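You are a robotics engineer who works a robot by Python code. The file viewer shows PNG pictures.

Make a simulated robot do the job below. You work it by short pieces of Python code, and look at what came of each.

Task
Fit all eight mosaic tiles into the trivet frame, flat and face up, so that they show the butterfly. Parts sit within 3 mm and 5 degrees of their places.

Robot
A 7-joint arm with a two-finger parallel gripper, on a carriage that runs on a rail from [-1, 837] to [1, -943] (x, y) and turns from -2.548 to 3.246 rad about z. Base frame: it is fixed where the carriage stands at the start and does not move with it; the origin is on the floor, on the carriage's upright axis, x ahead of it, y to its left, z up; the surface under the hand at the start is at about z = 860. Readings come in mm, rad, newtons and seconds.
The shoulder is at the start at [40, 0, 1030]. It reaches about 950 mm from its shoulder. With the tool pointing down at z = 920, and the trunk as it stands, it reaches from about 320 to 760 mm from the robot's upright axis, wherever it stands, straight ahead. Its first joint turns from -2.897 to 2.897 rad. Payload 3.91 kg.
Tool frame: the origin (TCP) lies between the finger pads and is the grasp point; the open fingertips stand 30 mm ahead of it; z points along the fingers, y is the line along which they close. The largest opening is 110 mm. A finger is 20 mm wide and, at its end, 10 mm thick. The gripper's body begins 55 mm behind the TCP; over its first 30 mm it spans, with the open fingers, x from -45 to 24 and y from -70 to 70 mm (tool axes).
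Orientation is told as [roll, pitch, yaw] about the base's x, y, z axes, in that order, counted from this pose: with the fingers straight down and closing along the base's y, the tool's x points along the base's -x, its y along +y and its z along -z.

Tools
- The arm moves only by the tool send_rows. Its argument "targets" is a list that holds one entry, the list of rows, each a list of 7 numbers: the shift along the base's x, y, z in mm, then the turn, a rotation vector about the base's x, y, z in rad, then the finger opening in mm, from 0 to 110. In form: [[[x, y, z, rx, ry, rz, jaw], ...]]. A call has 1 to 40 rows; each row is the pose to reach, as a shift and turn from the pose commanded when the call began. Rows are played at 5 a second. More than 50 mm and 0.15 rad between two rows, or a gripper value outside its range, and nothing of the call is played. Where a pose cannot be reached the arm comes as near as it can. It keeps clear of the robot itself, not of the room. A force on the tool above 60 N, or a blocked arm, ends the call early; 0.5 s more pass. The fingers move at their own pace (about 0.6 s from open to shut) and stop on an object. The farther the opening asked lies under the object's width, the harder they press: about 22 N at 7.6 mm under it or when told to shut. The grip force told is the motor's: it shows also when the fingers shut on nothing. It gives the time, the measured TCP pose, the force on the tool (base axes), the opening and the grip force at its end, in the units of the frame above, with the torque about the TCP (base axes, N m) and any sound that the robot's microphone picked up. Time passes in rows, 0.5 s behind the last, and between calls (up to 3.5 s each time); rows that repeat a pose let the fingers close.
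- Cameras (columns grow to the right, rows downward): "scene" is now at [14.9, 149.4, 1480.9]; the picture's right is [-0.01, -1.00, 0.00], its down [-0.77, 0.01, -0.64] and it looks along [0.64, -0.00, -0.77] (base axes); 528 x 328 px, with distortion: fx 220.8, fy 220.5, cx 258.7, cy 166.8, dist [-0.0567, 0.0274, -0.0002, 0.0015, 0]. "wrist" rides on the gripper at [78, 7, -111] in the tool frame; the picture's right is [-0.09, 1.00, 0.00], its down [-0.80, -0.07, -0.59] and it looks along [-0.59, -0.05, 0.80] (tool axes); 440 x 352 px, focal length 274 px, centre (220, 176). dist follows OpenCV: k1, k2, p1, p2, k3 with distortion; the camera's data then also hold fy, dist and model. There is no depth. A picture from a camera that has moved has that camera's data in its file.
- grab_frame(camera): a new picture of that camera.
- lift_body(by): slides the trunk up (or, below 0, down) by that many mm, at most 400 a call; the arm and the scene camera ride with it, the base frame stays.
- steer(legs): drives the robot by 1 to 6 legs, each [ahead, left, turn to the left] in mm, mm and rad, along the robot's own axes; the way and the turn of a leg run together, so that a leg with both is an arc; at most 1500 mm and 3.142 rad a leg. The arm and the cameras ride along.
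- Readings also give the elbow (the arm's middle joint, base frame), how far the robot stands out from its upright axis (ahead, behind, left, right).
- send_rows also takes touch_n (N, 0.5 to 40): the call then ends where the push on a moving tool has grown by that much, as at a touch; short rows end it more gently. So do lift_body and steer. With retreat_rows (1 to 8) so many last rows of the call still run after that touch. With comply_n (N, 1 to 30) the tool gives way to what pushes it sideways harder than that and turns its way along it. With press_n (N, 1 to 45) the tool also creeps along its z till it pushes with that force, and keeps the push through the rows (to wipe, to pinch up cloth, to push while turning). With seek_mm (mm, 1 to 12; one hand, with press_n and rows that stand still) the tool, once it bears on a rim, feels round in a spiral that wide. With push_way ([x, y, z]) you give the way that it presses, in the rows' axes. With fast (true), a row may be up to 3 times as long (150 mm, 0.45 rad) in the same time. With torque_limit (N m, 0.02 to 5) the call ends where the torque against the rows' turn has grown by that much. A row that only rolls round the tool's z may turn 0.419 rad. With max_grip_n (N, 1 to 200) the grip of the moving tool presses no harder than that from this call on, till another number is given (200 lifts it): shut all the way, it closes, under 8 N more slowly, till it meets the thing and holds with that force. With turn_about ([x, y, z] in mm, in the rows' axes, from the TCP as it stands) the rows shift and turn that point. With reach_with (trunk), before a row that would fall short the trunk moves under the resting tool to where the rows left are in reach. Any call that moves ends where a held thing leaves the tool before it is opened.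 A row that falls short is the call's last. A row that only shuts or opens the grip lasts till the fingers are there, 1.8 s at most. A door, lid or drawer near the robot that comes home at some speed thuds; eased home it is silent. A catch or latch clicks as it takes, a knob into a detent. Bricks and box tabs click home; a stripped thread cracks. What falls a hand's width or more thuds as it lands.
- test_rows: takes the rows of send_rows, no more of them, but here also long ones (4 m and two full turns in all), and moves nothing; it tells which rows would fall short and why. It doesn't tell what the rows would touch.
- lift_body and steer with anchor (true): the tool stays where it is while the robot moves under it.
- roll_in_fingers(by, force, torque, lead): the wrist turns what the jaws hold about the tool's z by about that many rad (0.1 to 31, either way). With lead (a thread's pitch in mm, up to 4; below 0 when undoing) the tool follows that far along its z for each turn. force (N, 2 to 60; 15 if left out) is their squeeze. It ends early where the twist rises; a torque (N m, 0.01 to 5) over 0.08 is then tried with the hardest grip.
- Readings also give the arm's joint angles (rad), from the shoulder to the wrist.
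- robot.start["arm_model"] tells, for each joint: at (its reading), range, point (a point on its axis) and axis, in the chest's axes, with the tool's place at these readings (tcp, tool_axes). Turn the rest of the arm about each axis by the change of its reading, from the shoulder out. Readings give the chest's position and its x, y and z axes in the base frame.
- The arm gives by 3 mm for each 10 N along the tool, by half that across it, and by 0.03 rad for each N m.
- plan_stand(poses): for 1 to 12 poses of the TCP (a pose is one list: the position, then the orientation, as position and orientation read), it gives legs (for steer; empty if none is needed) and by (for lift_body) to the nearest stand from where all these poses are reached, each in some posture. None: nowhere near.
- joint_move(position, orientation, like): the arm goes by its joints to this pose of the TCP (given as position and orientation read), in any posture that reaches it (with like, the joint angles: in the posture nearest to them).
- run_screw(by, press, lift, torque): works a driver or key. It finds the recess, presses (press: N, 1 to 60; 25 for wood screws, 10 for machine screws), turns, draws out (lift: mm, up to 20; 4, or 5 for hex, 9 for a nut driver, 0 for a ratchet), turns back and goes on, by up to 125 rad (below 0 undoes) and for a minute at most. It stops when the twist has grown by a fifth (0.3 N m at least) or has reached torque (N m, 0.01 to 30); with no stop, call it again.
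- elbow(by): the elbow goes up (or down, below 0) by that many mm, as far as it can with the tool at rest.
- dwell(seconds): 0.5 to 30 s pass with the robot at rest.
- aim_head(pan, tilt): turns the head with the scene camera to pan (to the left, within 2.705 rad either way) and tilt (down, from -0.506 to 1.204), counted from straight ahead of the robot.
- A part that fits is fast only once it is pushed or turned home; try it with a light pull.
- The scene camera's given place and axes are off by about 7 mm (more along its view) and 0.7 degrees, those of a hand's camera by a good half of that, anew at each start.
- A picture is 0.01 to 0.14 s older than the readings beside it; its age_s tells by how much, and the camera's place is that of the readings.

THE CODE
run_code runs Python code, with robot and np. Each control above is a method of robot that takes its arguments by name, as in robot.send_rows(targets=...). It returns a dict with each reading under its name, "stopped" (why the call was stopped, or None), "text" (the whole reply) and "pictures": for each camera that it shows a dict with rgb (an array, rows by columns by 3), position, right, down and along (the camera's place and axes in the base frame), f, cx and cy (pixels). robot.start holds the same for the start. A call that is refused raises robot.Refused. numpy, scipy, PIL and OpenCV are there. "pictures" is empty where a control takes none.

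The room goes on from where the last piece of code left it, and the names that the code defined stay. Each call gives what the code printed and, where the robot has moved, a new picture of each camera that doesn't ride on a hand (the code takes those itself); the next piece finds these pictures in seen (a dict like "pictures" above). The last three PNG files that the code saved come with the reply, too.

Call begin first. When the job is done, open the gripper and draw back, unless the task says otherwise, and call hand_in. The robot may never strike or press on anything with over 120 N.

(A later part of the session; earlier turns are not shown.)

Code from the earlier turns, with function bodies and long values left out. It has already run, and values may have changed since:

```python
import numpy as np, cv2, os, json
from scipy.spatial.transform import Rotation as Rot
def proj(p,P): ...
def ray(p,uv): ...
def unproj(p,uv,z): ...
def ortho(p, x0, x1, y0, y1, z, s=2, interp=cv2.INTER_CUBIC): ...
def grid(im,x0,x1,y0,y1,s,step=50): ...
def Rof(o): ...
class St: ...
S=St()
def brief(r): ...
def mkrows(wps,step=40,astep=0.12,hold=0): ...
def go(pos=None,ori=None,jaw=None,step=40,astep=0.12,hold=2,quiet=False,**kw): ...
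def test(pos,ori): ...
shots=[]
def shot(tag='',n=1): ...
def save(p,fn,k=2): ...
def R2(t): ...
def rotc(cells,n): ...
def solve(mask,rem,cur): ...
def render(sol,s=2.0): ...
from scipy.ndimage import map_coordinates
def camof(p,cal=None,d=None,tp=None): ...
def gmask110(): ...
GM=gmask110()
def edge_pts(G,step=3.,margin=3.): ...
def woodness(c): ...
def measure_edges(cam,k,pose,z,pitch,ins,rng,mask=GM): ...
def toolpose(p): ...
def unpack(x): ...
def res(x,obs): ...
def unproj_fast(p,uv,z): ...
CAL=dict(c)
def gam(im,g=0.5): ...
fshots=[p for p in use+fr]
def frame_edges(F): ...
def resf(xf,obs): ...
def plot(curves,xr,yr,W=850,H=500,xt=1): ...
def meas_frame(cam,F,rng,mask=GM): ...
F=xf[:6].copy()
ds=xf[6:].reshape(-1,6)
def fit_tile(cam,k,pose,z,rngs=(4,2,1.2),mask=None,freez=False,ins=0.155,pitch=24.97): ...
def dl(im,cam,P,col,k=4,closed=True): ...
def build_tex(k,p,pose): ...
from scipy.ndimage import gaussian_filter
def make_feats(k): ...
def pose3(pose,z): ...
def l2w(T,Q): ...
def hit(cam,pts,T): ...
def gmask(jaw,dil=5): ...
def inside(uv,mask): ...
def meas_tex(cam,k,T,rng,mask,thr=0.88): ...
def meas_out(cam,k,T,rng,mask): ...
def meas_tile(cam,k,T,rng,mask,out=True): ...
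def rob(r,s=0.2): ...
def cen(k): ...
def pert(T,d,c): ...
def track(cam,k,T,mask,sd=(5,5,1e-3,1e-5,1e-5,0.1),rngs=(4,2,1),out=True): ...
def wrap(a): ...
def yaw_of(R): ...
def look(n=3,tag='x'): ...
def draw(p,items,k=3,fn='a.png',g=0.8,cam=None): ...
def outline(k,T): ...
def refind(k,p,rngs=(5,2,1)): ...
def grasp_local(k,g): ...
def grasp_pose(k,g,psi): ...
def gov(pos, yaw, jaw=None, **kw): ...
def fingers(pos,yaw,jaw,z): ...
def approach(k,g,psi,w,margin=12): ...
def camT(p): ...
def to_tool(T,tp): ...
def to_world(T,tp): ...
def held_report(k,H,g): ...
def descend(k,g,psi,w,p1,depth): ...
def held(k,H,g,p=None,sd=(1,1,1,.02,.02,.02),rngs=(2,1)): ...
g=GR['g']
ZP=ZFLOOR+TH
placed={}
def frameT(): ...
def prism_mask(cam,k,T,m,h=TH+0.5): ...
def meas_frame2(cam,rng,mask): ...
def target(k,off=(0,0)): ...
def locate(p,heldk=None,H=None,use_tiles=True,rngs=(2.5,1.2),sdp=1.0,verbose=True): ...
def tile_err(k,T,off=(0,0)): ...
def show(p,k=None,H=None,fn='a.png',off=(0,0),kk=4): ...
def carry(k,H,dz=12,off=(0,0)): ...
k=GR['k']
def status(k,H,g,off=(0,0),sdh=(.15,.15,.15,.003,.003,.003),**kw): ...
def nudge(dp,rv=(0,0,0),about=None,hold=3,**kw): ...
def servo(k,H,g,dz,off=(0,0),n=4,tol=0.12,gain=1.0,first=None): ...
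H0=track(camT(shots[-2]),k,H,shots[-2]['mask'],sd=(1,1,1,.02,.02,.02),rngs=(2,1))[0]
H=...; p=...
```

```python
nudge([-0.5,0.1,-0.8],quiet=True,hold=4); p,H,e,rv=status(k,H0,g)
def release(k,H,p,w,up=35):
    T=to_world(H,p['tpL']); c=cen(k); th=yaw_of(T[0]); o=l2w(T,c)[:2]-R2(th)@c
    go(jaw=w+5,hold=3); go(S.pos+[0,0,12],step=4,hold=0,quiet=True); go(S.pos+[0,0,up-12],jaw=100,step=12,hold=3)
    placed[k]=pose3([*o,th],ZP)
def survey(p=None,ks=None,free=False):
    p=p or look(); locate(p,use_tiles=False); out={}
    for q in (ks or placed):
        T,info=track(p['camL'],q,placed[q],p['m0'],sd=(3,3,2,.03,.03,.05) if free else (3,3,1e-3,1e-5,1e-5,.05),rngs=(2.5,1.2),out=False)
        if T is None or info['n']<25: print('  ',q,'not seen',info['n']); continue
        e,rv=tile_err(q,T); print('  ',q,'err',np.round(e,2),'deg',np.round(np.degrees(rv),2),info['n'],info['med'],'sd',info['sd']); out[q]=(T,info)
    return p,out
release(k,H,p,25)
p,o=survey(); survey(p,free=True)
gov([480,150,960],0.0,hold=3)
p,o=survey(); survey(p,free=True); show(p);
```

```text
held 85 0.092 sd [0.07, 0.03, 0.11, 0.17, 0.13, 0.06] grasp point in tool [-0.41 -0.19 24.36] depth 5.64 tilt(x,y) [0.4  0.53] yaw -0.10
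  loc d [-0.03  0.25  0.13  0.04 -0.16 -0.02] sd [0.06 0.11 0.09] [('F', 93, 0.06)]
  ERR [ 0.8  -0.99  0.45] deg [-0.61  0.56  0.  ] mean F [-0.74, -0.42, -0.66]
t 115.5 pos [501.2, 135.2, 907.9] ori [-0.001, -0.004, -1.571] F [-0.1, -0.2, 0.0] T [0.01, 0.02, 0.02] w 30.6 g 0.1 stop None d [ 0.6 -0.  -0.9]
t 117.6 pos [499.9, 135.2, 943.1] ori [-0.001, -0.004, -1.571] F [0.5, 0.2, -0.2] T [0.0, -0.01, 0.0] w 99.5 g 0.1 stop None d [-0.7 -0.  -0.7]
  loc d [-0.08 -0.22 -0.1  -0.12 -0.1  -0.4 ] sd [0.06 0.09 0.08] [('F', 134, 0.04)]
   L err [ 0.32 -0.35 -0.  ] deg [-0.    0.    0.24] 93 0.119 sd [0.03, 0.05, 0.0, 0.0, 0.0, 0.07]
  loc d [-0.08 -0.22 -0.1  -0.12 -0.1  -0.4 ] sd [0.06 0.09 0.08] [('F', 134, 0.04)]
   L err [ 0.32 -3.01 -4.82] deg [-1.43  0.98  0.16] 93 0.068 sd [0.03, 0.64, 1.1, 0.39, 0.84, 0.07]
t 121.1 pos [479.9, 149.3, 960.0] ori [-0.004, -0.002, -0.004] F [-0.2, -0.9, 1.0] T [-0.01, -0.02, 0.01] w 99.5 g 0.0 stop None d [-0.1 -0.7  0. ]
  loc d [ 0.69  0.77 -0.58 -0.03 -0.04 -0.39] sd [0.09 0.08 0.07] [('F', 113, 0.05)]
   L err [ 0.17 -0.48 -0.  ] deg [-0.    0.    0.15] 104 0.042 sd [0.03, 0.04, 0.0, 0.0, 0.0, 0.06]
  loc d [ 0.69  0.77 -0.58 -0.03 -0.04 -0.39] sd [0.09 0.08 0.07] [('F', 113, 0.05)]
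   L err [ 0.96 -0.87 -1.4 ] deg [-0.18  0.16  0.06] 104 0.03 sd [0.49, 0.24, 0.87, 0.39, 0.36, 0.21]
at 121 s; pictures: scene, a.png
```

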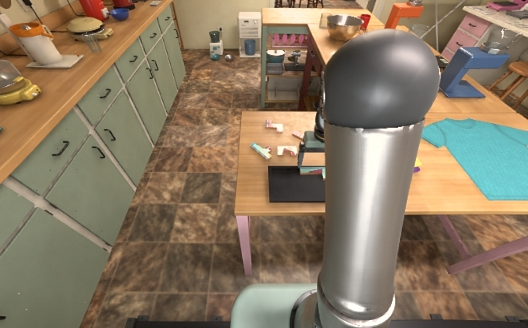

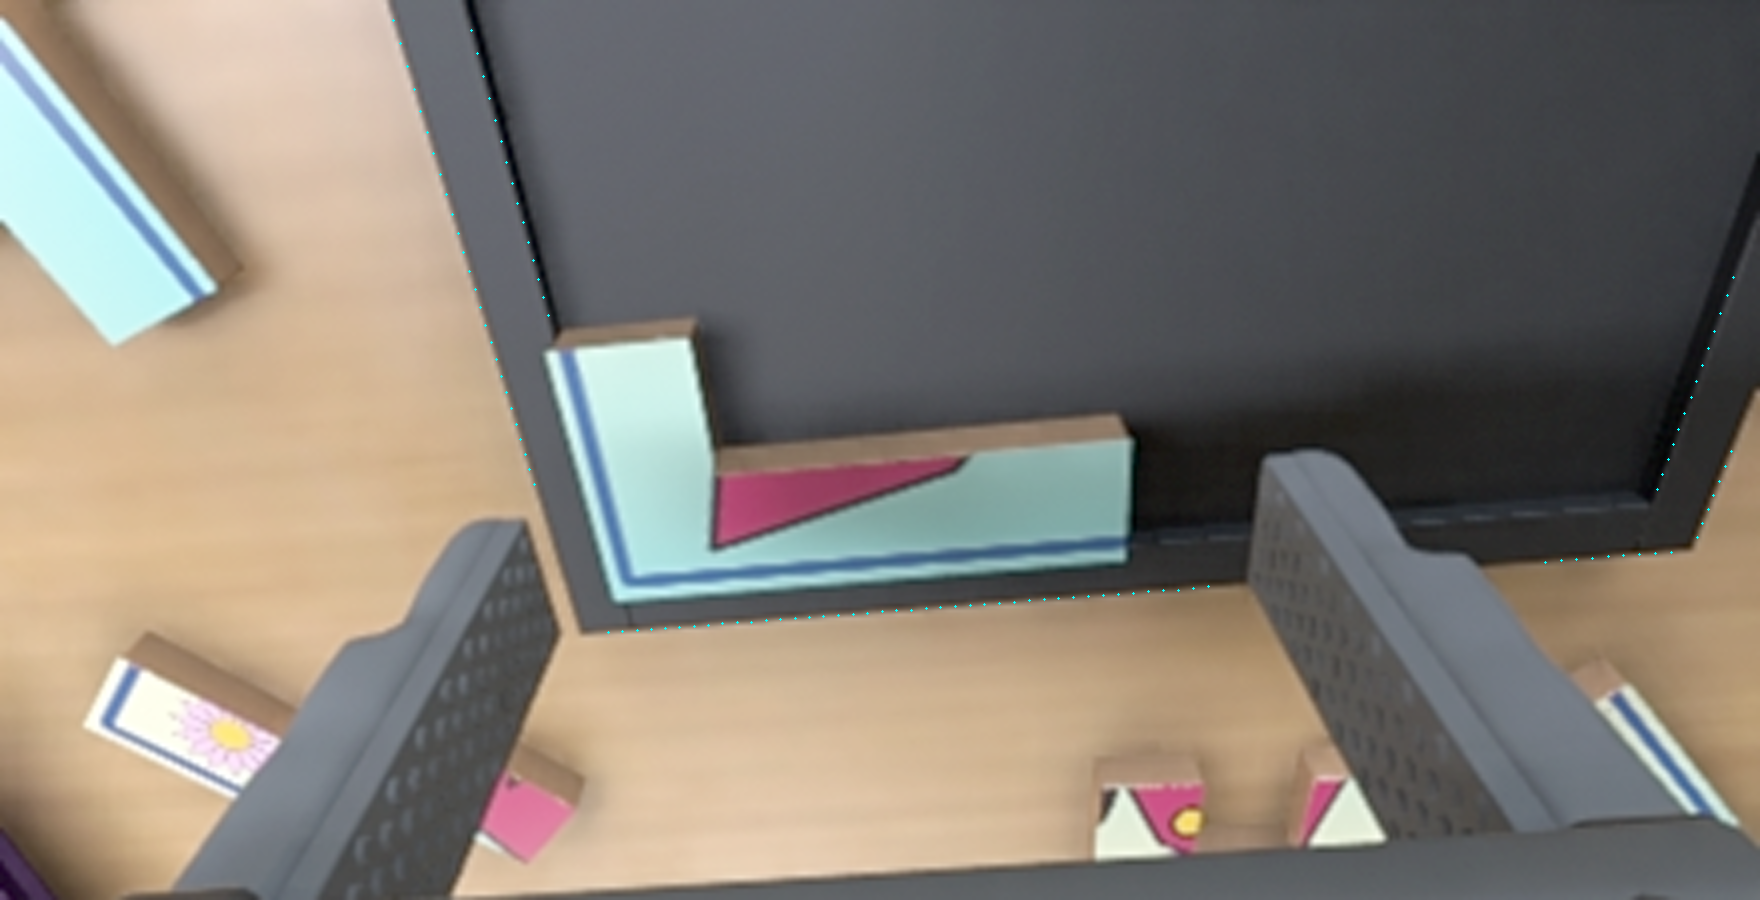

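```python
ZP-=0.3
placed['L']=(placed['L'][0],placed['L'][1]-[0,0,0.3])
p,o=survey(p); placed['L']=o['L'][0]
def pick(GR,depth,margin=12):
    k,g=GR['k'],GR['g']
    p1=approach(margin=margin,**GR)
    p,H=descend(p1=p1,depth=depth,**GR)
    go(jaw=GR['w']+3,hold=0,quiet=True); go(jaw=GR['w']-9,hold=3)
    p,H=held(k,H,g)
    go(S.pos+[0,0,15],step=5,hold=3)
    p,H=held(k,H,g,p=look(5))
    draw(p,[(outline(k,H),(0,255,0))],cam=camT(p),fn='b.png')
    return p,H
GR=dict(k='N',g=(2.45,1.0),psi=0.,w=50); k,g=GR['k'],GR['g']
p,H0=pick(GR,4.8)
```

```text
loc d [ 0.68  0.77 -0.58 -0.04 -0.05 -0.38] sd [0.09 0.08 0.07] [('F', 114, 0.05)]
   L err [ 0.34 -0.57 -0.  ] deg [-0.    0.    0.15] 104 0.039 sd [0.03, 0.04, 0.0, 0.0, 0.0, 0.06]
grasp [566.8  20.9] 45.1
t 123.1 pos [566.7, 20.5, 958.3] ori [0.005, 0.003, 0.786] F [0.2, -0.4, 0.3] T [0.0, 0.0, -0.02] w 99.5 g 0.1 stop None d [-0.1 -0.4 -1.7]
N seen [541.41  -39.476   0.787] 184 0.068 [0.07, 0.61, 0.0, 0.0, 0.0, -0.0]
t 124.4 pos [567.2, 20.4, 913.9] ori [0.005, 0.003, 0.786] F [-0.3, -0.3, 0.0] T [0.02, -0.03, 0.01] w 61.6 g 0.0 stop None d [ 1.  -2.  -1.1]
N seen [541.385 -40.062   0.787] 194 0.095 [-0.0, -0.6, 0.0, 0.0, -0.0, -0.02]
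tool - grasp [0.06 0.1 ] -0.09
t 125.3 pos [566.4, 20.8, 902.9] ori [-0.002, -0.005, 0.785] F [-0.5, -0.5, -0.5] T [0.0, 0.0, 0.01] w 61.6 g 0.0 stop None d [ 0.3 -1.5 -2. ]
{'n': 179, 'med': 0.045, 'd': [0.36, -0.03, 0.54, 0.01, 0.0, -0.06], 'sd': [0.05, 0.04, 0.1, 0.06, 0.06, 0.04]} grasp point in tool [-0.29 -0.92 31.58] depth -1.58 tilt(x,y) [-0.28 -0.13] yaw -0.05
t 126.4 pos [566.4, 21.4, 898.7] ori [-0.002, -0.005, 0.785] F [-0.5, -0.1, -0.2] T [-0.03, -0.01, 0.02] w 61.6 g 0.1 stop None d [-0.6 -0.5  0.2]
{'n': 169, 'med': 0.045, 'd': [-0.33, 0.03, 1.14, 0.02, -0.0, -0.09], 'sd': [0.05, 0.04, 0.1, 0.06, 0.06, 0.05]} grasp point in tool [ 0.28 -0.23 25.27] depth 4.73 tilt(x,y) [-0.26 -0.15] yaw -0.04
t 128.2 pos [566.4, 21.4, 898.7] ori [-0.002, -0.005, 0.785] F [0.0, -0.5, -0.1] T [0.01, -0.01, -0.05] w 48.7 g 18.3 stop None d [-0.6 -0.5  0.2]
  held 151 0.041 sd [0.07, 0.03, 0.15, 0.26, 0.22, 0.06] grasp point in tool [ 0.24 -0.25 25.4 ] depth 4.60 tilt(x,y) [-0.16 -0.52] yaw -0.11
t 129.5 pos [567.0, 22.4, 912.8] ori [-0.002, -0.005, 0.785] F [-0.3, -0.6, -1.2] T [-0.01, -0.01, -0.02] w 48.7 g 18.4 stop None d [-0.   0.5 -0.7]
  held 157 0.044 sd [0.07, 0.03, 0.15, 0.27, 0.17, 0.06] grasp point in tool [ 0.26 -0.24 25.41] depth 4.59 tilt(x,y) [-0.48 -0.75] yaw -0.09
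at 130 s; pictures: scene, a.png, b.png
```

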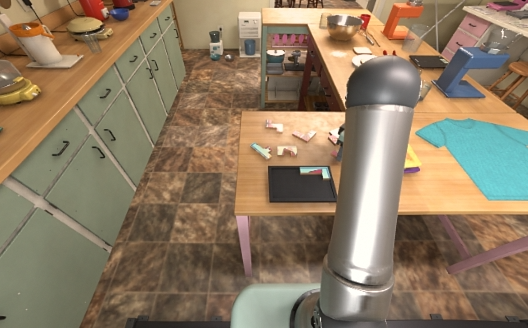

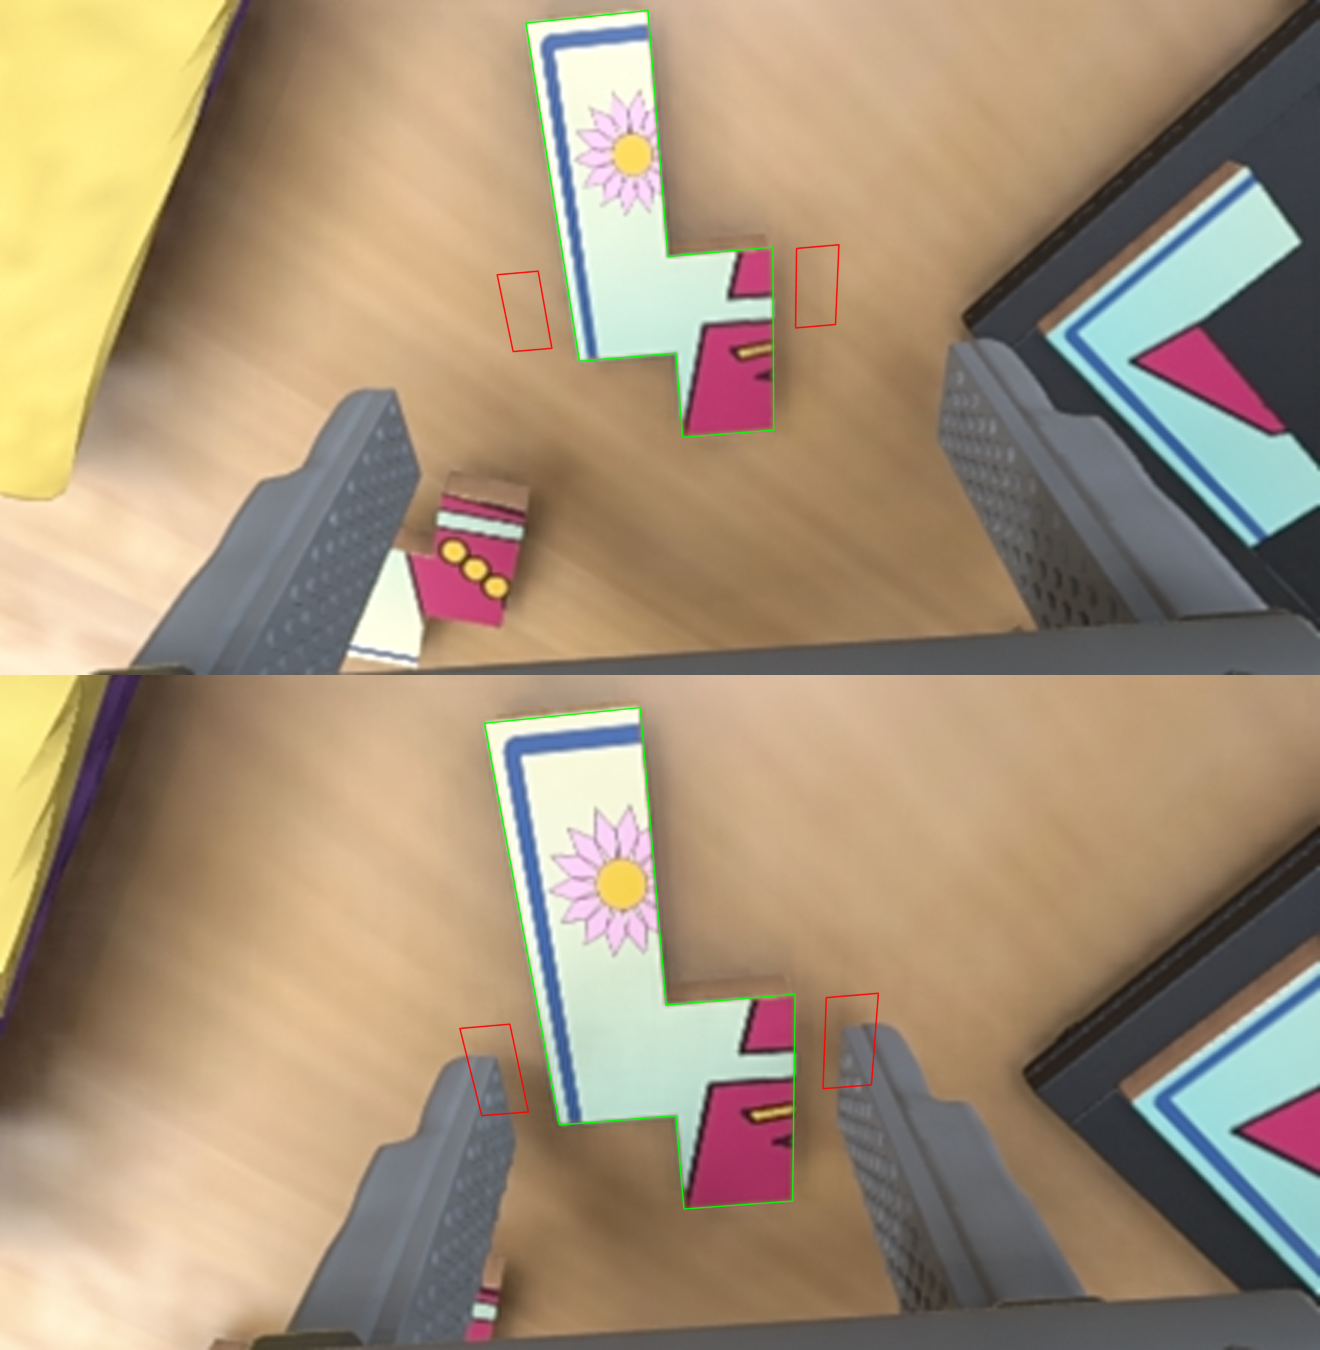

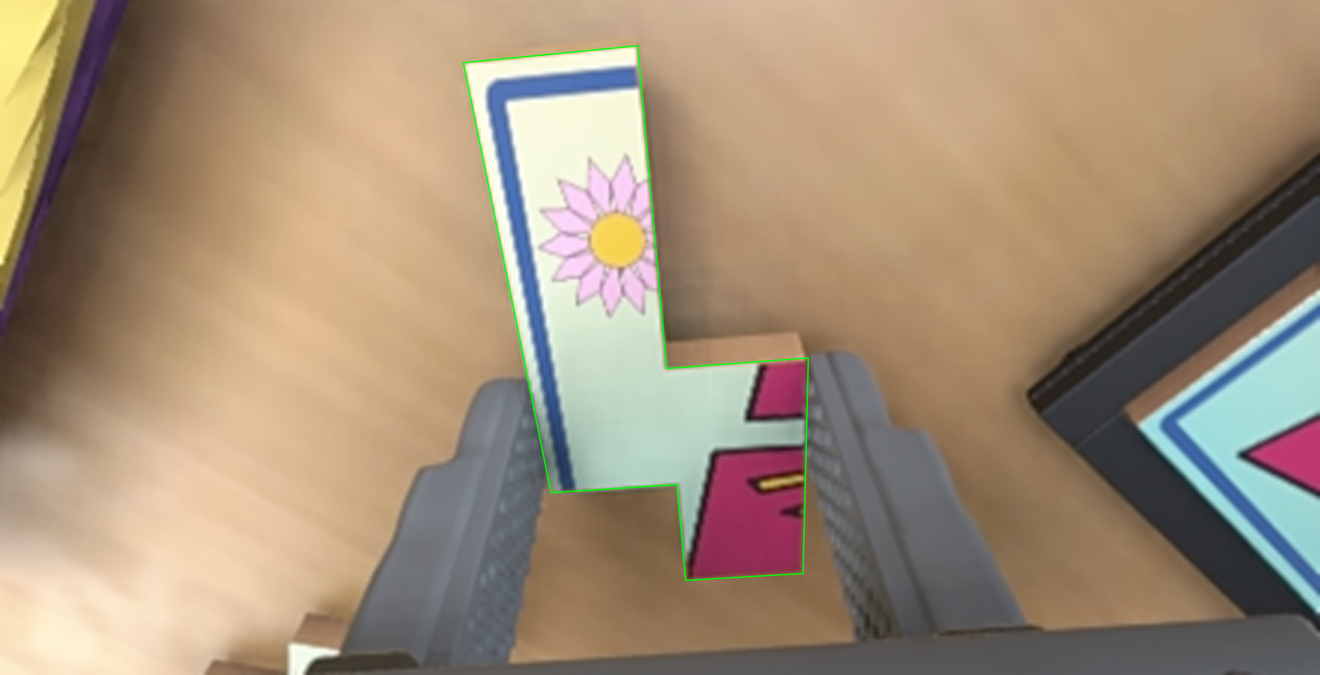

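```python
go(jaw=38,hold=1,quiet=True)
off=(-0.3,1.5)
carry(k,H0,dz=17,off=off)
p,H0=held(k,H0,g,sd=(.5,.5,.5,.005,.005,.01))
p,H,e,rv=status(k,H0,g,off); show(p,k,H,off=off)
import io,contextlib
def qstatus(*a,**kw):
    with contextlib.redirect_stdout(io.StringIO()): return status(*a,**kw)
def path(wps,hold=2,**kw):
    rows=[]
    for pos,R in wps: rows.append([*map(float,np.array(pos)-S.pos),*map(float,Rot.from_matrix(R@S.R.T).as_rotvec()),float(S.jaw)])
    rows+=[rows[-1]]*hold
    r=robot.send_rows(targets=[rows],**kw); S.last=r
    if r['stopped']:
        print(r['text']); S.pos=np.array(r['position'],float); S.R=Rof(r['orientation'])
    else: S.pos=np.array(wps[-1][0],float); S.R=wps[-1][1]
    return r
Rz=lambda a: Rot.from_rotvec([0,0,a]).as_matrix()
def pe(tag,e,rv): print(tag,np.round(e,2),np.round(np.degrees(rv),2),S.last['orientation'],S.last['joint angles'])
pe('start',e,rv)
for i in range(3):
    robot.dwell(seconds=1.5); p,H,e,rv=qstatus(k,H0,g,off); pe('dwell',e,rv)
P0=S.pos.copy(); Rc=S.R.copy()
for i in range(3):
    path([(P0+[0,0,5],Rc),(P0+[0,0,10],Rc),(P0+[0,0,6],Rc),(P0+[0,0,3],Rc),(P0,Rc)],hold=2); p,H,e,rv=qstatus(k,H0,g,off); pe('updown',e,rv)
for i in range(3):
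    wps=[(P0+a*np.array([2.,2,0])*(-1)**j,Rz(a*0.025*(-1)**j)@Rc) for j,a in enumerate([1,1,.75,.6,.45,.35,.25,.15,.1,0])]
    path(wps,hold=2); p,H,e,rv=qstatus(k,H0,g,off); pe('dither',e,rv)
```

```text
t 134.4 pos [447.6, 119.9, 926.6] ori [0.001, -0.001, -0.002] F [0.2, -0.3, -1.4] T [-0.01, 0.0, -0.03] w 48.7 g 18.3 stop None d [-0.3 -0.3  0.6]
  held 109 0.037 sd [0.07, 0.03, 0.16, 0.25, 0.21, 0.07] grasp point in tool [ 0.31 -0.26 25.36] depth 4.64 tilt(x,y) [-0.47 -0.74] yaw -0.03
  held 109 0.037 sd [0.05, 0.03, 0.1, 0.16, 0.14, 0.06] grasp point in tool [ 0.32 -0.26 25.35] depth 4.65 tilt(x,y) [-0.47 -0.74] yaw -0.03
  loc d [-0.05  0.95  0.11  0.77 -0.02 -0.57] sd [0.38 0.11 0.4 ] [('F', 29, 0.03), ('L', 42, 0.07)]
  ERR [-0.56  1.27 16.49] deg [ 0.84  0.4  -0.2 ] mean F [-0.25, -0.33, -0.41]
start [-0.56  1.27 16.49] [ 0.84  0.4  -0.2 ] [0.001, -0.001, -0.002] [-0.351, 0.363, -0.593, 2.131, 0.305, 0.728, -0.445]
dwell [-0.46  1.27 16.57] [ 0.85  0.4  -0.2 ] [0.001, -0.001, -0.002] [-0.351, 0.363, -0.593, 2.131, 0.305, 0.728, -0.445]
dwell [-0.48  1.26 16.45] [ 0.82  0.4  -0.18] [0.001, -0.001, -0.002] [-0.351, 0.363, -0.593, 2.131, 0.305, 0.728, -0.445]
dwell [-0.45  1.27 16.55] [ 0.84  0.39 -0.2 ] [0.001, -0.001, -0.002] [-0.351, 0.363, -0.593, 2.131, 0.305, 0.728, -0.445]
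updown [-0.52  0.5  16.98] [ 0.85  0.4  -0.24] [0.001, -0.001, -0.002] [-0.346, 0.361, -0.592, 2.131, 0.304, 0.728, -0.445]
updown [-0.63  0.68 16.72] [ 0.85  0.42 -0.23] [0.001, -0.001, -0.002] [-0.344, 0.361, -0.588, 2.131, 0.304, 0.726, -0.443]
updown [-0.46  0.56 16.13] [ 0.87  0.41 -0.21] [0.001, -0.001, -0.002] [-0.374, 0.37, -0.625, 2.131, 0.325, 0.731, -0.463]
dither [ 0.09  0.93 17.  ] [0.88 0.38 0.03] [0.002, -0.002, 0.001] [-0.372, 0.368, -0.62, 2.128, 0.319, 0.735, -0.461]
dither [-0.28  0.96 16.63] [ 0.9   0.37 -0.11] [0.002, -0.002, -0.001] [-0.367, 0.368, -0.616, 2.129, 0.319, 0.731, -0.459]
dither [ 0.41  1.22 16.2 ] [ 0.87  0.37 -0.24] [0.002, -0.002, -0.004] [-0.365, 0.368, -0.613, 2.128, 0.319, 0.733, -0.454]
at 151 s; pictures: scene, a.png
```

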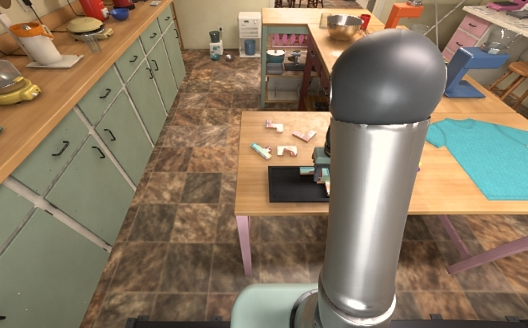

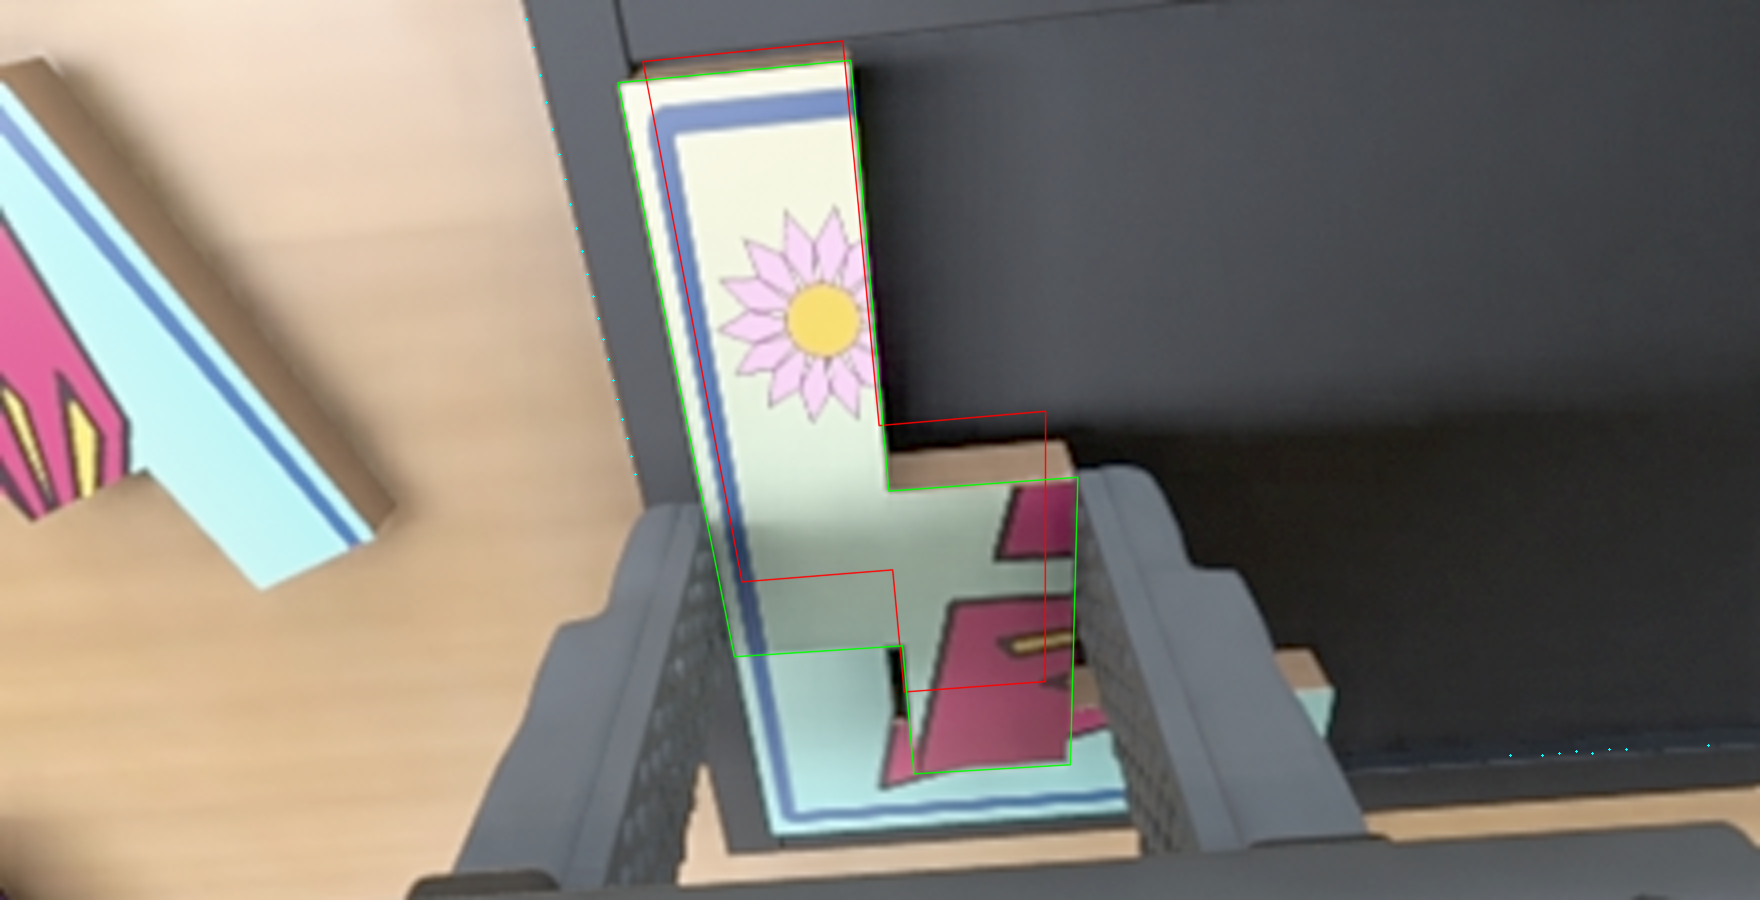

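```python
_mf2=meas_frame2
def meas_frame3(cam,rng,mask):
    A=_mf2(cam,rng,mask)
    T=frameT(); oc=(cam['position']-T[1])@T[0]; img=cam['rgb'].astype(np.float32).mean(2); Ps=[];Ns=[];pts=[]
    for n,half,oth in (([1,0],F[3],F[4]),([0,1],F[4],F[3]),([-1,0],F[3],F[4]),([0,-1],F[4],F[3])):
        n=np.array(n,float); e=np.array([-n[1],n[0]]); hh=half-11.15; tanv=(hh-oc[:2]@n)/oc[2]
        if not -0.6<tanv<0.06: continue
        P=n*hh+np.arange(-oth+16,oth-16,4.)[:,None]*e; ss=np.arange(-rng-2,rng+2.01,0.1)
        W=l2w(T,P[:,None,None]+ss[None,:,None,None]*n+np.arange(-2,2.1,1.)[None,None,:,None]*e); uv=proj(cam,W)
        ok=inside(uv,mask)&((W[:,0,0]-cam['position'])@cam['along']>20)
        for i in np.where(ok)[0]:
            c=map_coordinates(img,[uv[i,...,1],uv[i,...,0]],order=1).mean(1)
            if c.max()>115: continue
            c=gaussian_filter(c,2); l=np.abs(c[12:-12]-(c[24:]+c[:-24])/2); a=int(np.argmax(l))
            if l[a]<2.5 or a<8 or a>len(l)-9: continue
            w=np.clip(l[a-5:a+6]-l[a]*0.6,0,None); xx=a+12+np.sum(w*np.arange(-5,6))/w.sum(); u=uv[i,:,2]
            Ps.append(P[i]);Ns.append(n);pts.append([np.interp(xx,np.arange(len(ss)),u[:,0]),np.interp(xx,np.arange(len(ss)),u[:,1])])
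    if not Ps: return A
    return np.vstack([A[0],Ps]),np.vstack([A[1],Ns]),np.vstack([A[2],pts]),np.r_[A[3],np.full(len(Ps),2)]
for i,p_ in enumerate(fshots):
    cam=camof(p_,CAL,p_.get('d',np.zeros(6))+ds[i]+[0,0,0,0,0,0],p_['tp']); P,N,pts,kind=meas_frame3(cam,1.5,GM)
    if (kind==2).sum()>4:
        r=np.sum((hit(cam,pts,frameT())-P)*N,1); print(i,(kind==2).sum(),np.median(r[kind==2]).round(2),np.std(r[kind==2]).round(2),(kind==0).sum())
meas_frame2=meas_frame3
def redo(dp,dyaw=0,about=None,up=6):
    Rd=Rz(dyaw); pos=S.pos+np.array(dp,float)
    if about is not None: pos=pos+(Rd-np.eye(3))@(S.pos-about)
    R=Rd@S.R
    return path([(pos+[0,0,up],R),(pos+[0,0,up],R),(pos+[0,0,up*.66],R),(pos+[0,0,up*.33],R),(pos,R)],hold=2)
def servo(k,H,g,dz,off,n=5,tol=0.2,atol=0.2,up=6):
    for it in range(n+1):
        p,H2,e,rv=qstatus(k,H,g,off); pe('servo',e,rv)
        if it==n or (it>0 and np.abs(e[:2]).max()<tol and abs(e[2]-dz)<0.8 and abs(np.degrees(rv[2]))<atol): break
        gn=1 if it==0 else 0.6
        redo(-(e-[0,0,dz])*gn,-rv[2]*gn*(0.7 if it else 1),about=l2w(to_world(H2,p['tpL']),cen(k)),up=up)
    return p,H2,e,rv
off=(-0.3,1.2)
p,H,e,rv=servo(k,H0,g,14,off)
p,H,e,rv=status(k,H0,g,off); show(p,k,H,off=off);
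```

```text
7 16 -0.36 0.61 10
8 16 0.4 0.08 17
11 26 -0.2 0.04 155
13 27 -0.04 0.08 160
15 34 0.15 0.08 0
16 7 0.07 0.01 0
18 8 0.6 0.22 9
21 23 -0.01 0.14 131
servo [ 0.42  1.52 16.21] [ 0.88  0.37 -0.24] [0.002, -0.002, -0.004] [-0.365, 0.368, -0.613, 2.128, 0.319, 0.733, -0.454]
servo [-0.13  0.4  14.34] [0.92 0.38 0.24] [0.002, -0.001, 0.005] [-0.356, 0.372, -0.606, 2.131, 0.321, 0.726, -0.468]
servo [-0.31 -0.29 14.06] [0.92 0.4  0.21] [0.002, -0.001, 0.005] [-0.354, 0.372, -0.604, 2.131, 0.321, 0.724, -0.469]
servo [-0.31 -0.28 14.04] [0.91 0.4  0.22] [0.002, -0.001, 0.005] [-0.353, 0.37, -0.602, 2.131, 0.319, 0.726, -0.468]
servo [ 0.35  0.84 13.22] [ 0.95  0.39 -0.24] [0.002, -0.001, -0.002] [-0.354, 0.372, -0.602, 2.131, 0.319, 0.724, -0.457]
servo [ 0.13 -0.08 13.51] [ 0.91  0.39 -0.26] [0.002, -0.001, -0.002] [-0.351, 0.372, -0.6, 2.131, 0.319, 0.724, -0.459]
  held 107 0.038 sd [0.05, 0.03, 0.1, 0.16, 0.14, 0.06] grasp point in tool [ 0.31 -0.26 25.36] depth 4.64 tilt(x,y) [-0.47 -0.74] yaw -0.02
  loc d [ 0.3   0.45 -0.15  1.01 -0.17 -1.23] sd [0.4  0.11 0.41] [('F', 36, 0.03), ('L', 39, 0.26)]
  ERR [ 0.23 -0.08 13.52] deg [ 0.92  0.4  -0.26] mean F [0.13, 0.58, -1.0]
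at 158 s; pictures: scene, a.png
```

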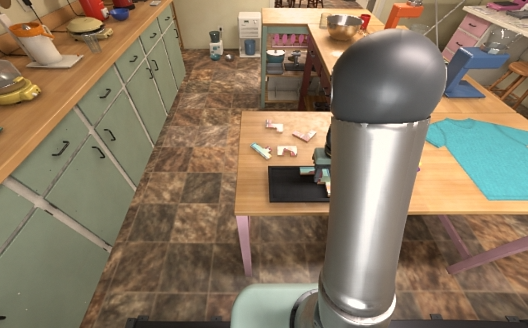

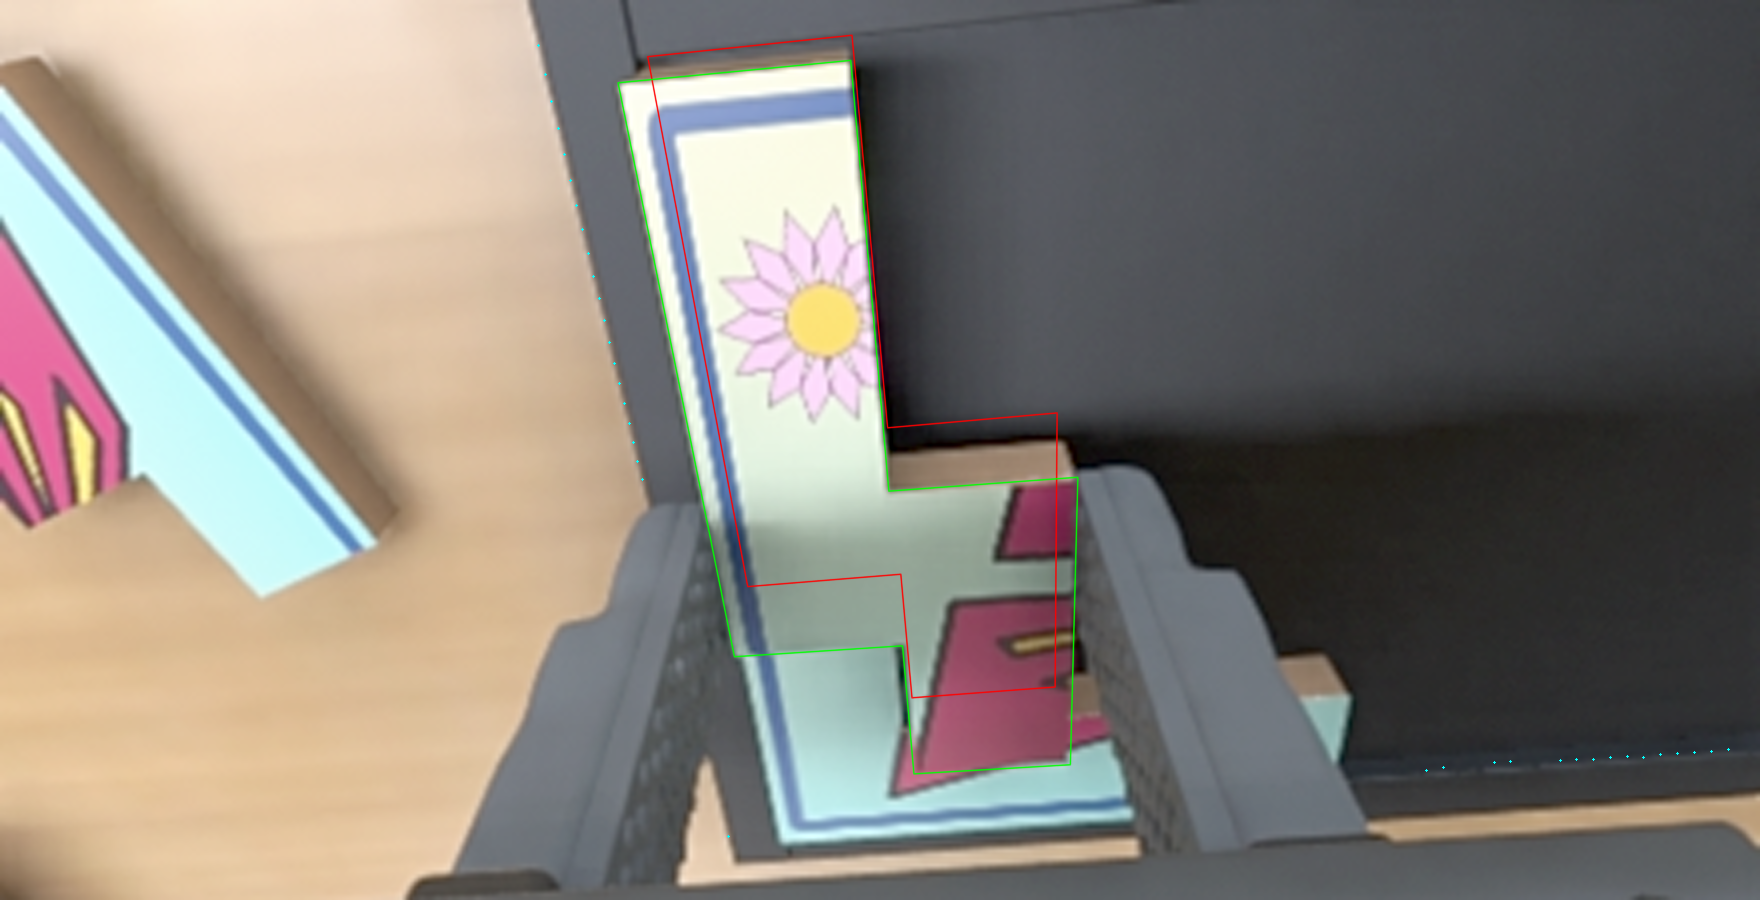

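```python
def lower(dz,touch=2.0,step=0.8):
    P0=S.pos.copy(); R_=S.R.copy(); n=max(1,int(np.ceil(dz/step)))
    rows=[[0,0,-dz*(i+1)/n,0,0,0,float(S.jaw)] for i in range(n)]; rows+=[rows[-1]]*2
    r=robot.send_rows(targets=[rows],touch_n=touch); S.last=r
    if r['stopped']:
        print('  STOP',r['stopped'],r['position'],r['ft_force'],r['wrist_torque'])
        S.pos=np.array([P0[0],P0[1],np.clip(r['position'][2]-0.2,P0[2]-dz,P0[2])])
    else: S.pos=P0-[0,0,dz]
    return r['stopped']
st=lower(5); p,H,e,rv=status(k,H0,g,off)
if not st:
    st=lower(5.5); p,H,e,rv=status(k,H0,g,off)
show(p,k,H,off=off);
```

```text
held 106 0.036 sd [0.05, 0.03, 0.1, 0.16, 0.14, 0.06] grasp point in tool [ 0.3  -0.26 25.37] depth 4.63 tilt(x,y) [-0.47 -0.74] yaw -0.03
  loc d [ 0.37  0.32 -0.04  1.28 -0.23 -1.49] sd [0.38 0.1  0.39] [('F', 32, 0.03), ('L', 52, 0.09)]
  ERR [-0.04 -0.85  9.5 ] deg [ 0.96  0.38 -0.24] mean F [0.09, -0.27, -0.67]
  held 104 0.037 sd [0.05, 0.03, 0.1, 0.16, 0.14, 0.06] grasp point in tool [ 0.3  -0.26 25.37] depth 4.63 tilt(x,y) [-0.47 -0.73] yaw -0.03
  loc d [ 0.33  0.31 -0.02  0.07 -0.07 -0.25] sd [0.38 0.1  0.37] [('F', 19, 0.02), ('L', 53, 0.04)]
  ERR [ 0.36 -0.93  3.94] deg [ 0.83  0.41 -0.19] mean F [-0.12, -0.44, -0.74]
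at 162 s; pictures: scene, a.png
```

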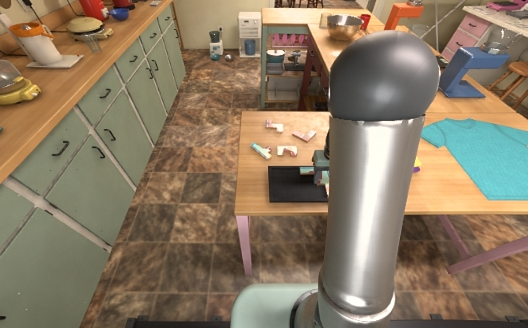

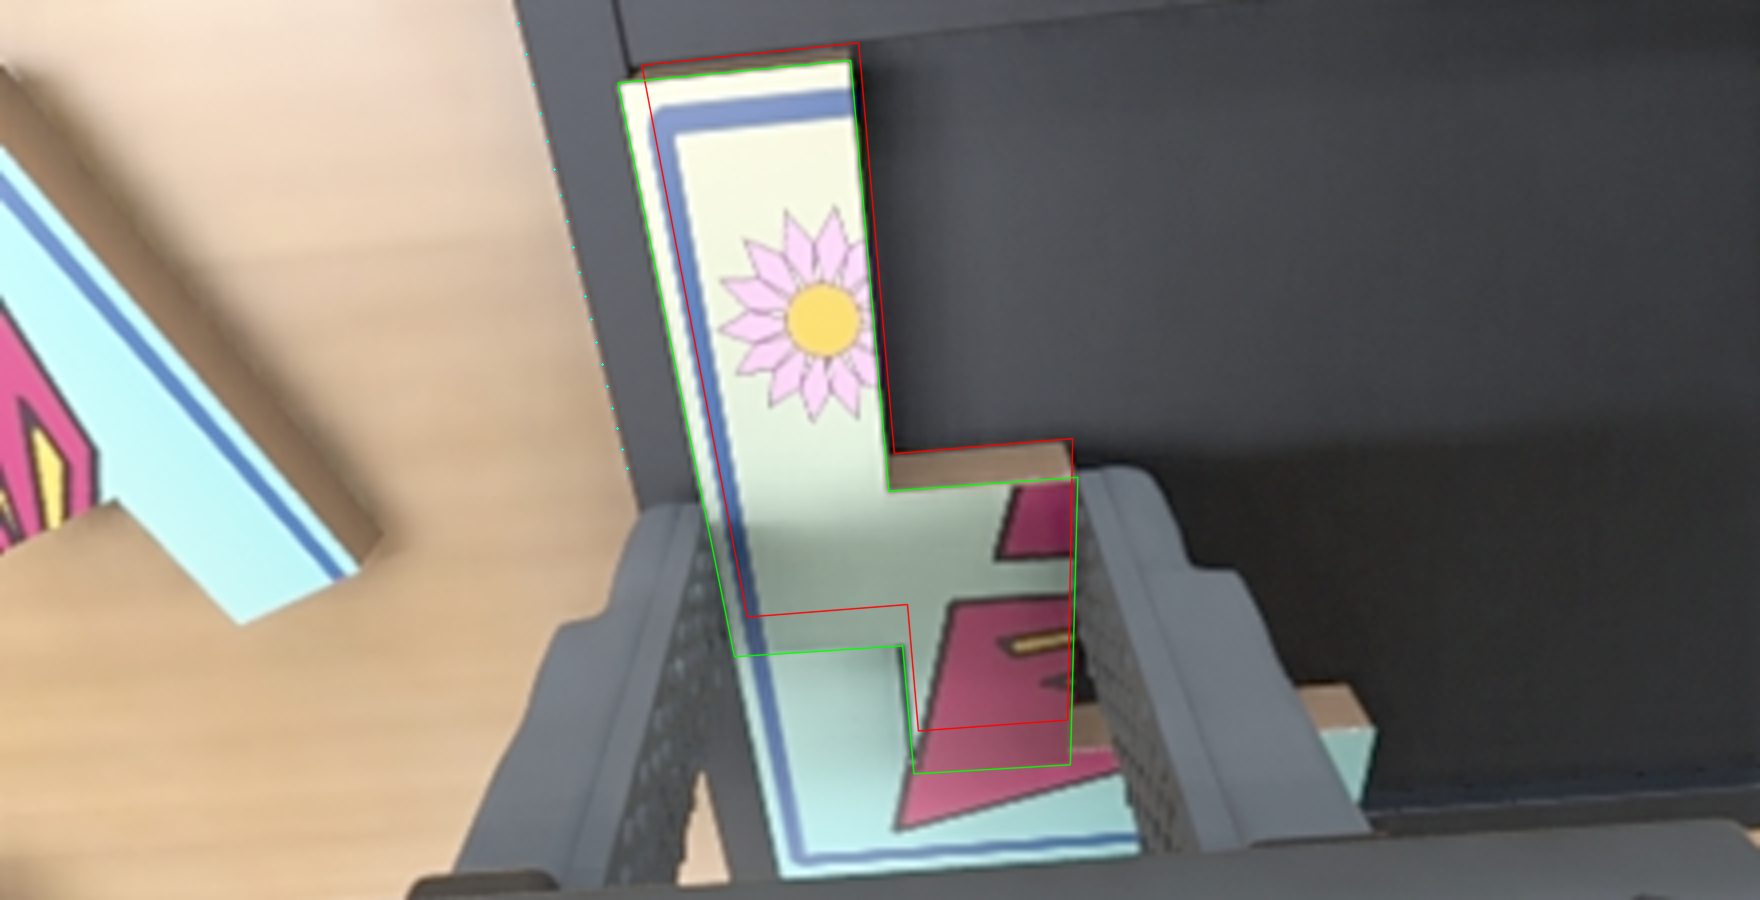

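```python
def snug(k,H,g,dirn,fmax=1.3,step=0.4,n=8,goal=None):
    dirn=np.array(dirn,float); act=dirn!=0
    for i in range(n):
        nudge([*(dirn*act*step),0],quiet=True,hold=5); p,H2,e,rv=qstatus(k,H,g); f=np.array(S.last['mean force'])
        print('  snug',np.round(e,2),np.round(np.degrees(rv),2),f,S.last['wrist_torque'])
        act&=~(-f[:2]*dirn>fmax)
        if goal is not None: act&=~((e[:2]-goal)*dirn>-0.1)
        if not act.any(): break
    return p,H2,e,rv
st=lower(2.8); p,H,e,rv=status(k,H0,g)
p,H,e,rv=snug(k,H0,g,(-1,-1))
```

```text
held 101 0.038 sd [0.06, 0.03, 0.11, 0.16, 0.14, 0.06] grasp point in tool [ 0.3  -0.26 25.38] depth 4.62 tilt(x,y) [-0.46 -0.73] yaw -0.03
  loc d [ 0.    0.59 -0.36  0.04 -0.03 -0.14] sd [0.2  0.07 0.2 ] [('F', 20, 0.01), ('L', 47, 0.04)]
  ERR [-0.57  0.8   0.87] deg [ 0.87  0.36 -0.18] mean F [0.16, -0.33, -0.71]
  snug [-0.63  0.8   1.01] [ 0.87  0.36 -0.19] [ 0.17 -0.06 -0.67] [0.01, 0.01, -0.01]
  snug [-0.71  0.    0.97] [ 0.93  0.23 -0.19] [ 2.94  0.72 -0.67] [0.04, -0.05, -0.01]
  snug [-0.8  -0.02  1.03] [ 0.93  0.22 -0.18] [ 2.45  0.41 -0.43] [0.01, -0.06, 0.06]
  snug [-0.57 -0.61  1.6 ] [ 0.92  0.39 -0.11] [ 0.74  1.49 -0.89] [0.05, 0.0, 0.05]
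at 169 s; pictures: scene
```

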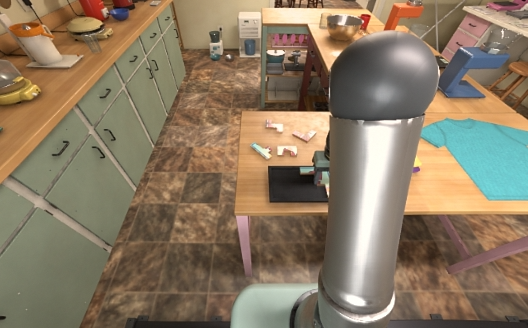

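```python
def settle(k,H,g,n=6,fz=0.6,step=0.5):
    for i in range(n):
        nudge([0,0,-step],quiet=True,hold=5); p,H2,e,rv=qstatus(k,H,g); f=np.array(S.last['mean force'])
        print('  settle',np.round(e,2),np.round(np.degrees(rv),2),f,S.last['wrist_torque'])
        if f[2]>fz: break
    return p,H2,e,rv
nudge([0.15,0.15,-0.6],quiet=True)
p,H,e,rv=settle(k,H0,g)
release(k,H,p,50,up=45)
def update(o):
    for q,(T,info) in o.items():
        if info['sd'][0]<0.12 and info['sd'][1]<0.12 and info['sd'][5]<0.15 and info['med']<0.1: placed[q]=T
p,o=survey()
gov([450,150,965],np.pi/2,hold=3); p,o=survey(); 
gov([450,130,975],0.,hold=3); p,o=survey(); update(o); show(p);
```

```text
settle [-0.53 -0.57 -0.45] [ 0.82  0.36 -0.13] [0.25 0.29 0.1 ] [0.0, -0.03, 0.02]
  settle [-0.54 -0.57 -0.42] [ 0.82  0.37 -0.19] [-0.08  0.31 -0.21] [0.01, -0.02, 0.0]
  settle [-0.53 -0.57 -0.43] [ 0.82  0.37 -0.2 ] [ 0.21  0.26 -0.43] [0.01, -0.02, 0.05]
  settle [-0.55 -0.63 -0.5 ] [ 0.87  0.28 -0.1 ] [-0.16  2.58  2.83] [-0.03, -0.01, 0.01]
t 176.7 pos [448.9, 115.8, 908.6] ori [0.001, -0.002, -0.001] F [0.3, 0.0, -0.7] T [0.03, 0.01, -0.05] w 54.8 g 0.0 stop None d [ 1.8 -1.1  0.5]
t 179.0 pos [447.0, 116.7, 951.4] ori [0.001, -0.002, -0.003] F [0.7, -0.1, 0.3] T [0.01, -0.02, -0.01] w 99.9 g 0.1 stop None d [-0.1 -0.2 -1.7]
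  loc d [-0.11  0.89 -0.37  0.22  0.05 -0.14] sd [0.43 0.12 0.51] [('F', 88, 0.03)]
   L err [ 0.28 -0.66 -0.  ] deg [-0.  -0.   0.1] 103 0.06 sd [0.03, 0.04, 0.0, 0.0, 0.0, 0.07]
   N err [-0.65 -0.61 -0.  ] deg [-0.    0.   -0.25] 111 0.076 sd [0.03, 0.03, 0.0, 0.0, 0.0, 0.06]
t 182.5 pos [449.7, 148.9, 964.9] ori [0.002, 0.001, 1.571] F [0.4, 0.1, -0.3] T [-0.02, 0.02, 0.02] w 99.9 g 0.1 stop None d [-0.3 -1.1 -0.1]
  loc d [ 0.42  0.   -0.07 -0.06  0.37 -1.66] sd [0.08 0.67 0.06] [('F', 125, 0.11)]
   L err [ 0.4  -1.44 -0.  ] deg [-0.    0.    0.13] 104 0.026 sd [0.03, 0.04, 0.0, 0.0, 0.0, 0.06]
   N err [-0.55 -1.4  -0.  ] deg [-0.   -0.   -0.26] 111 0.072 sd [0.03, 0.03, 0.0, 0.0, 0.0, 0.06]
t 186.0 pos [450.6, 129.0, 975.9] ori [0.0, -0.004, -0.001] F [0.0, -0.3, -0.7] T [-0.03, 0.02, 0.03] w 99.9 g 0.1 stop None d [ 0.6 -1.   0.9]
  loc d [ 0.25  0.47 -0.57  0.34 -0.04 -0.76] sd [0.1  0.08 0.09] [('F', 115, 0.03)]
   L err [ 0.34 -0.65 -0.  ] deg [-0.   -0.    0.13] 104 0.057 sd [0.03, 0.04, 0.0, 0.0, 0.0, 0.07]
   N err [-0.54 -0.64 -0.  ] deg [-0.    0.   -0.22] 111 0.07 sd [0.03, 0.03, 0.0, 0.0, 0.0, 0.06]
at 186 s; pictures: scene, a.png
```

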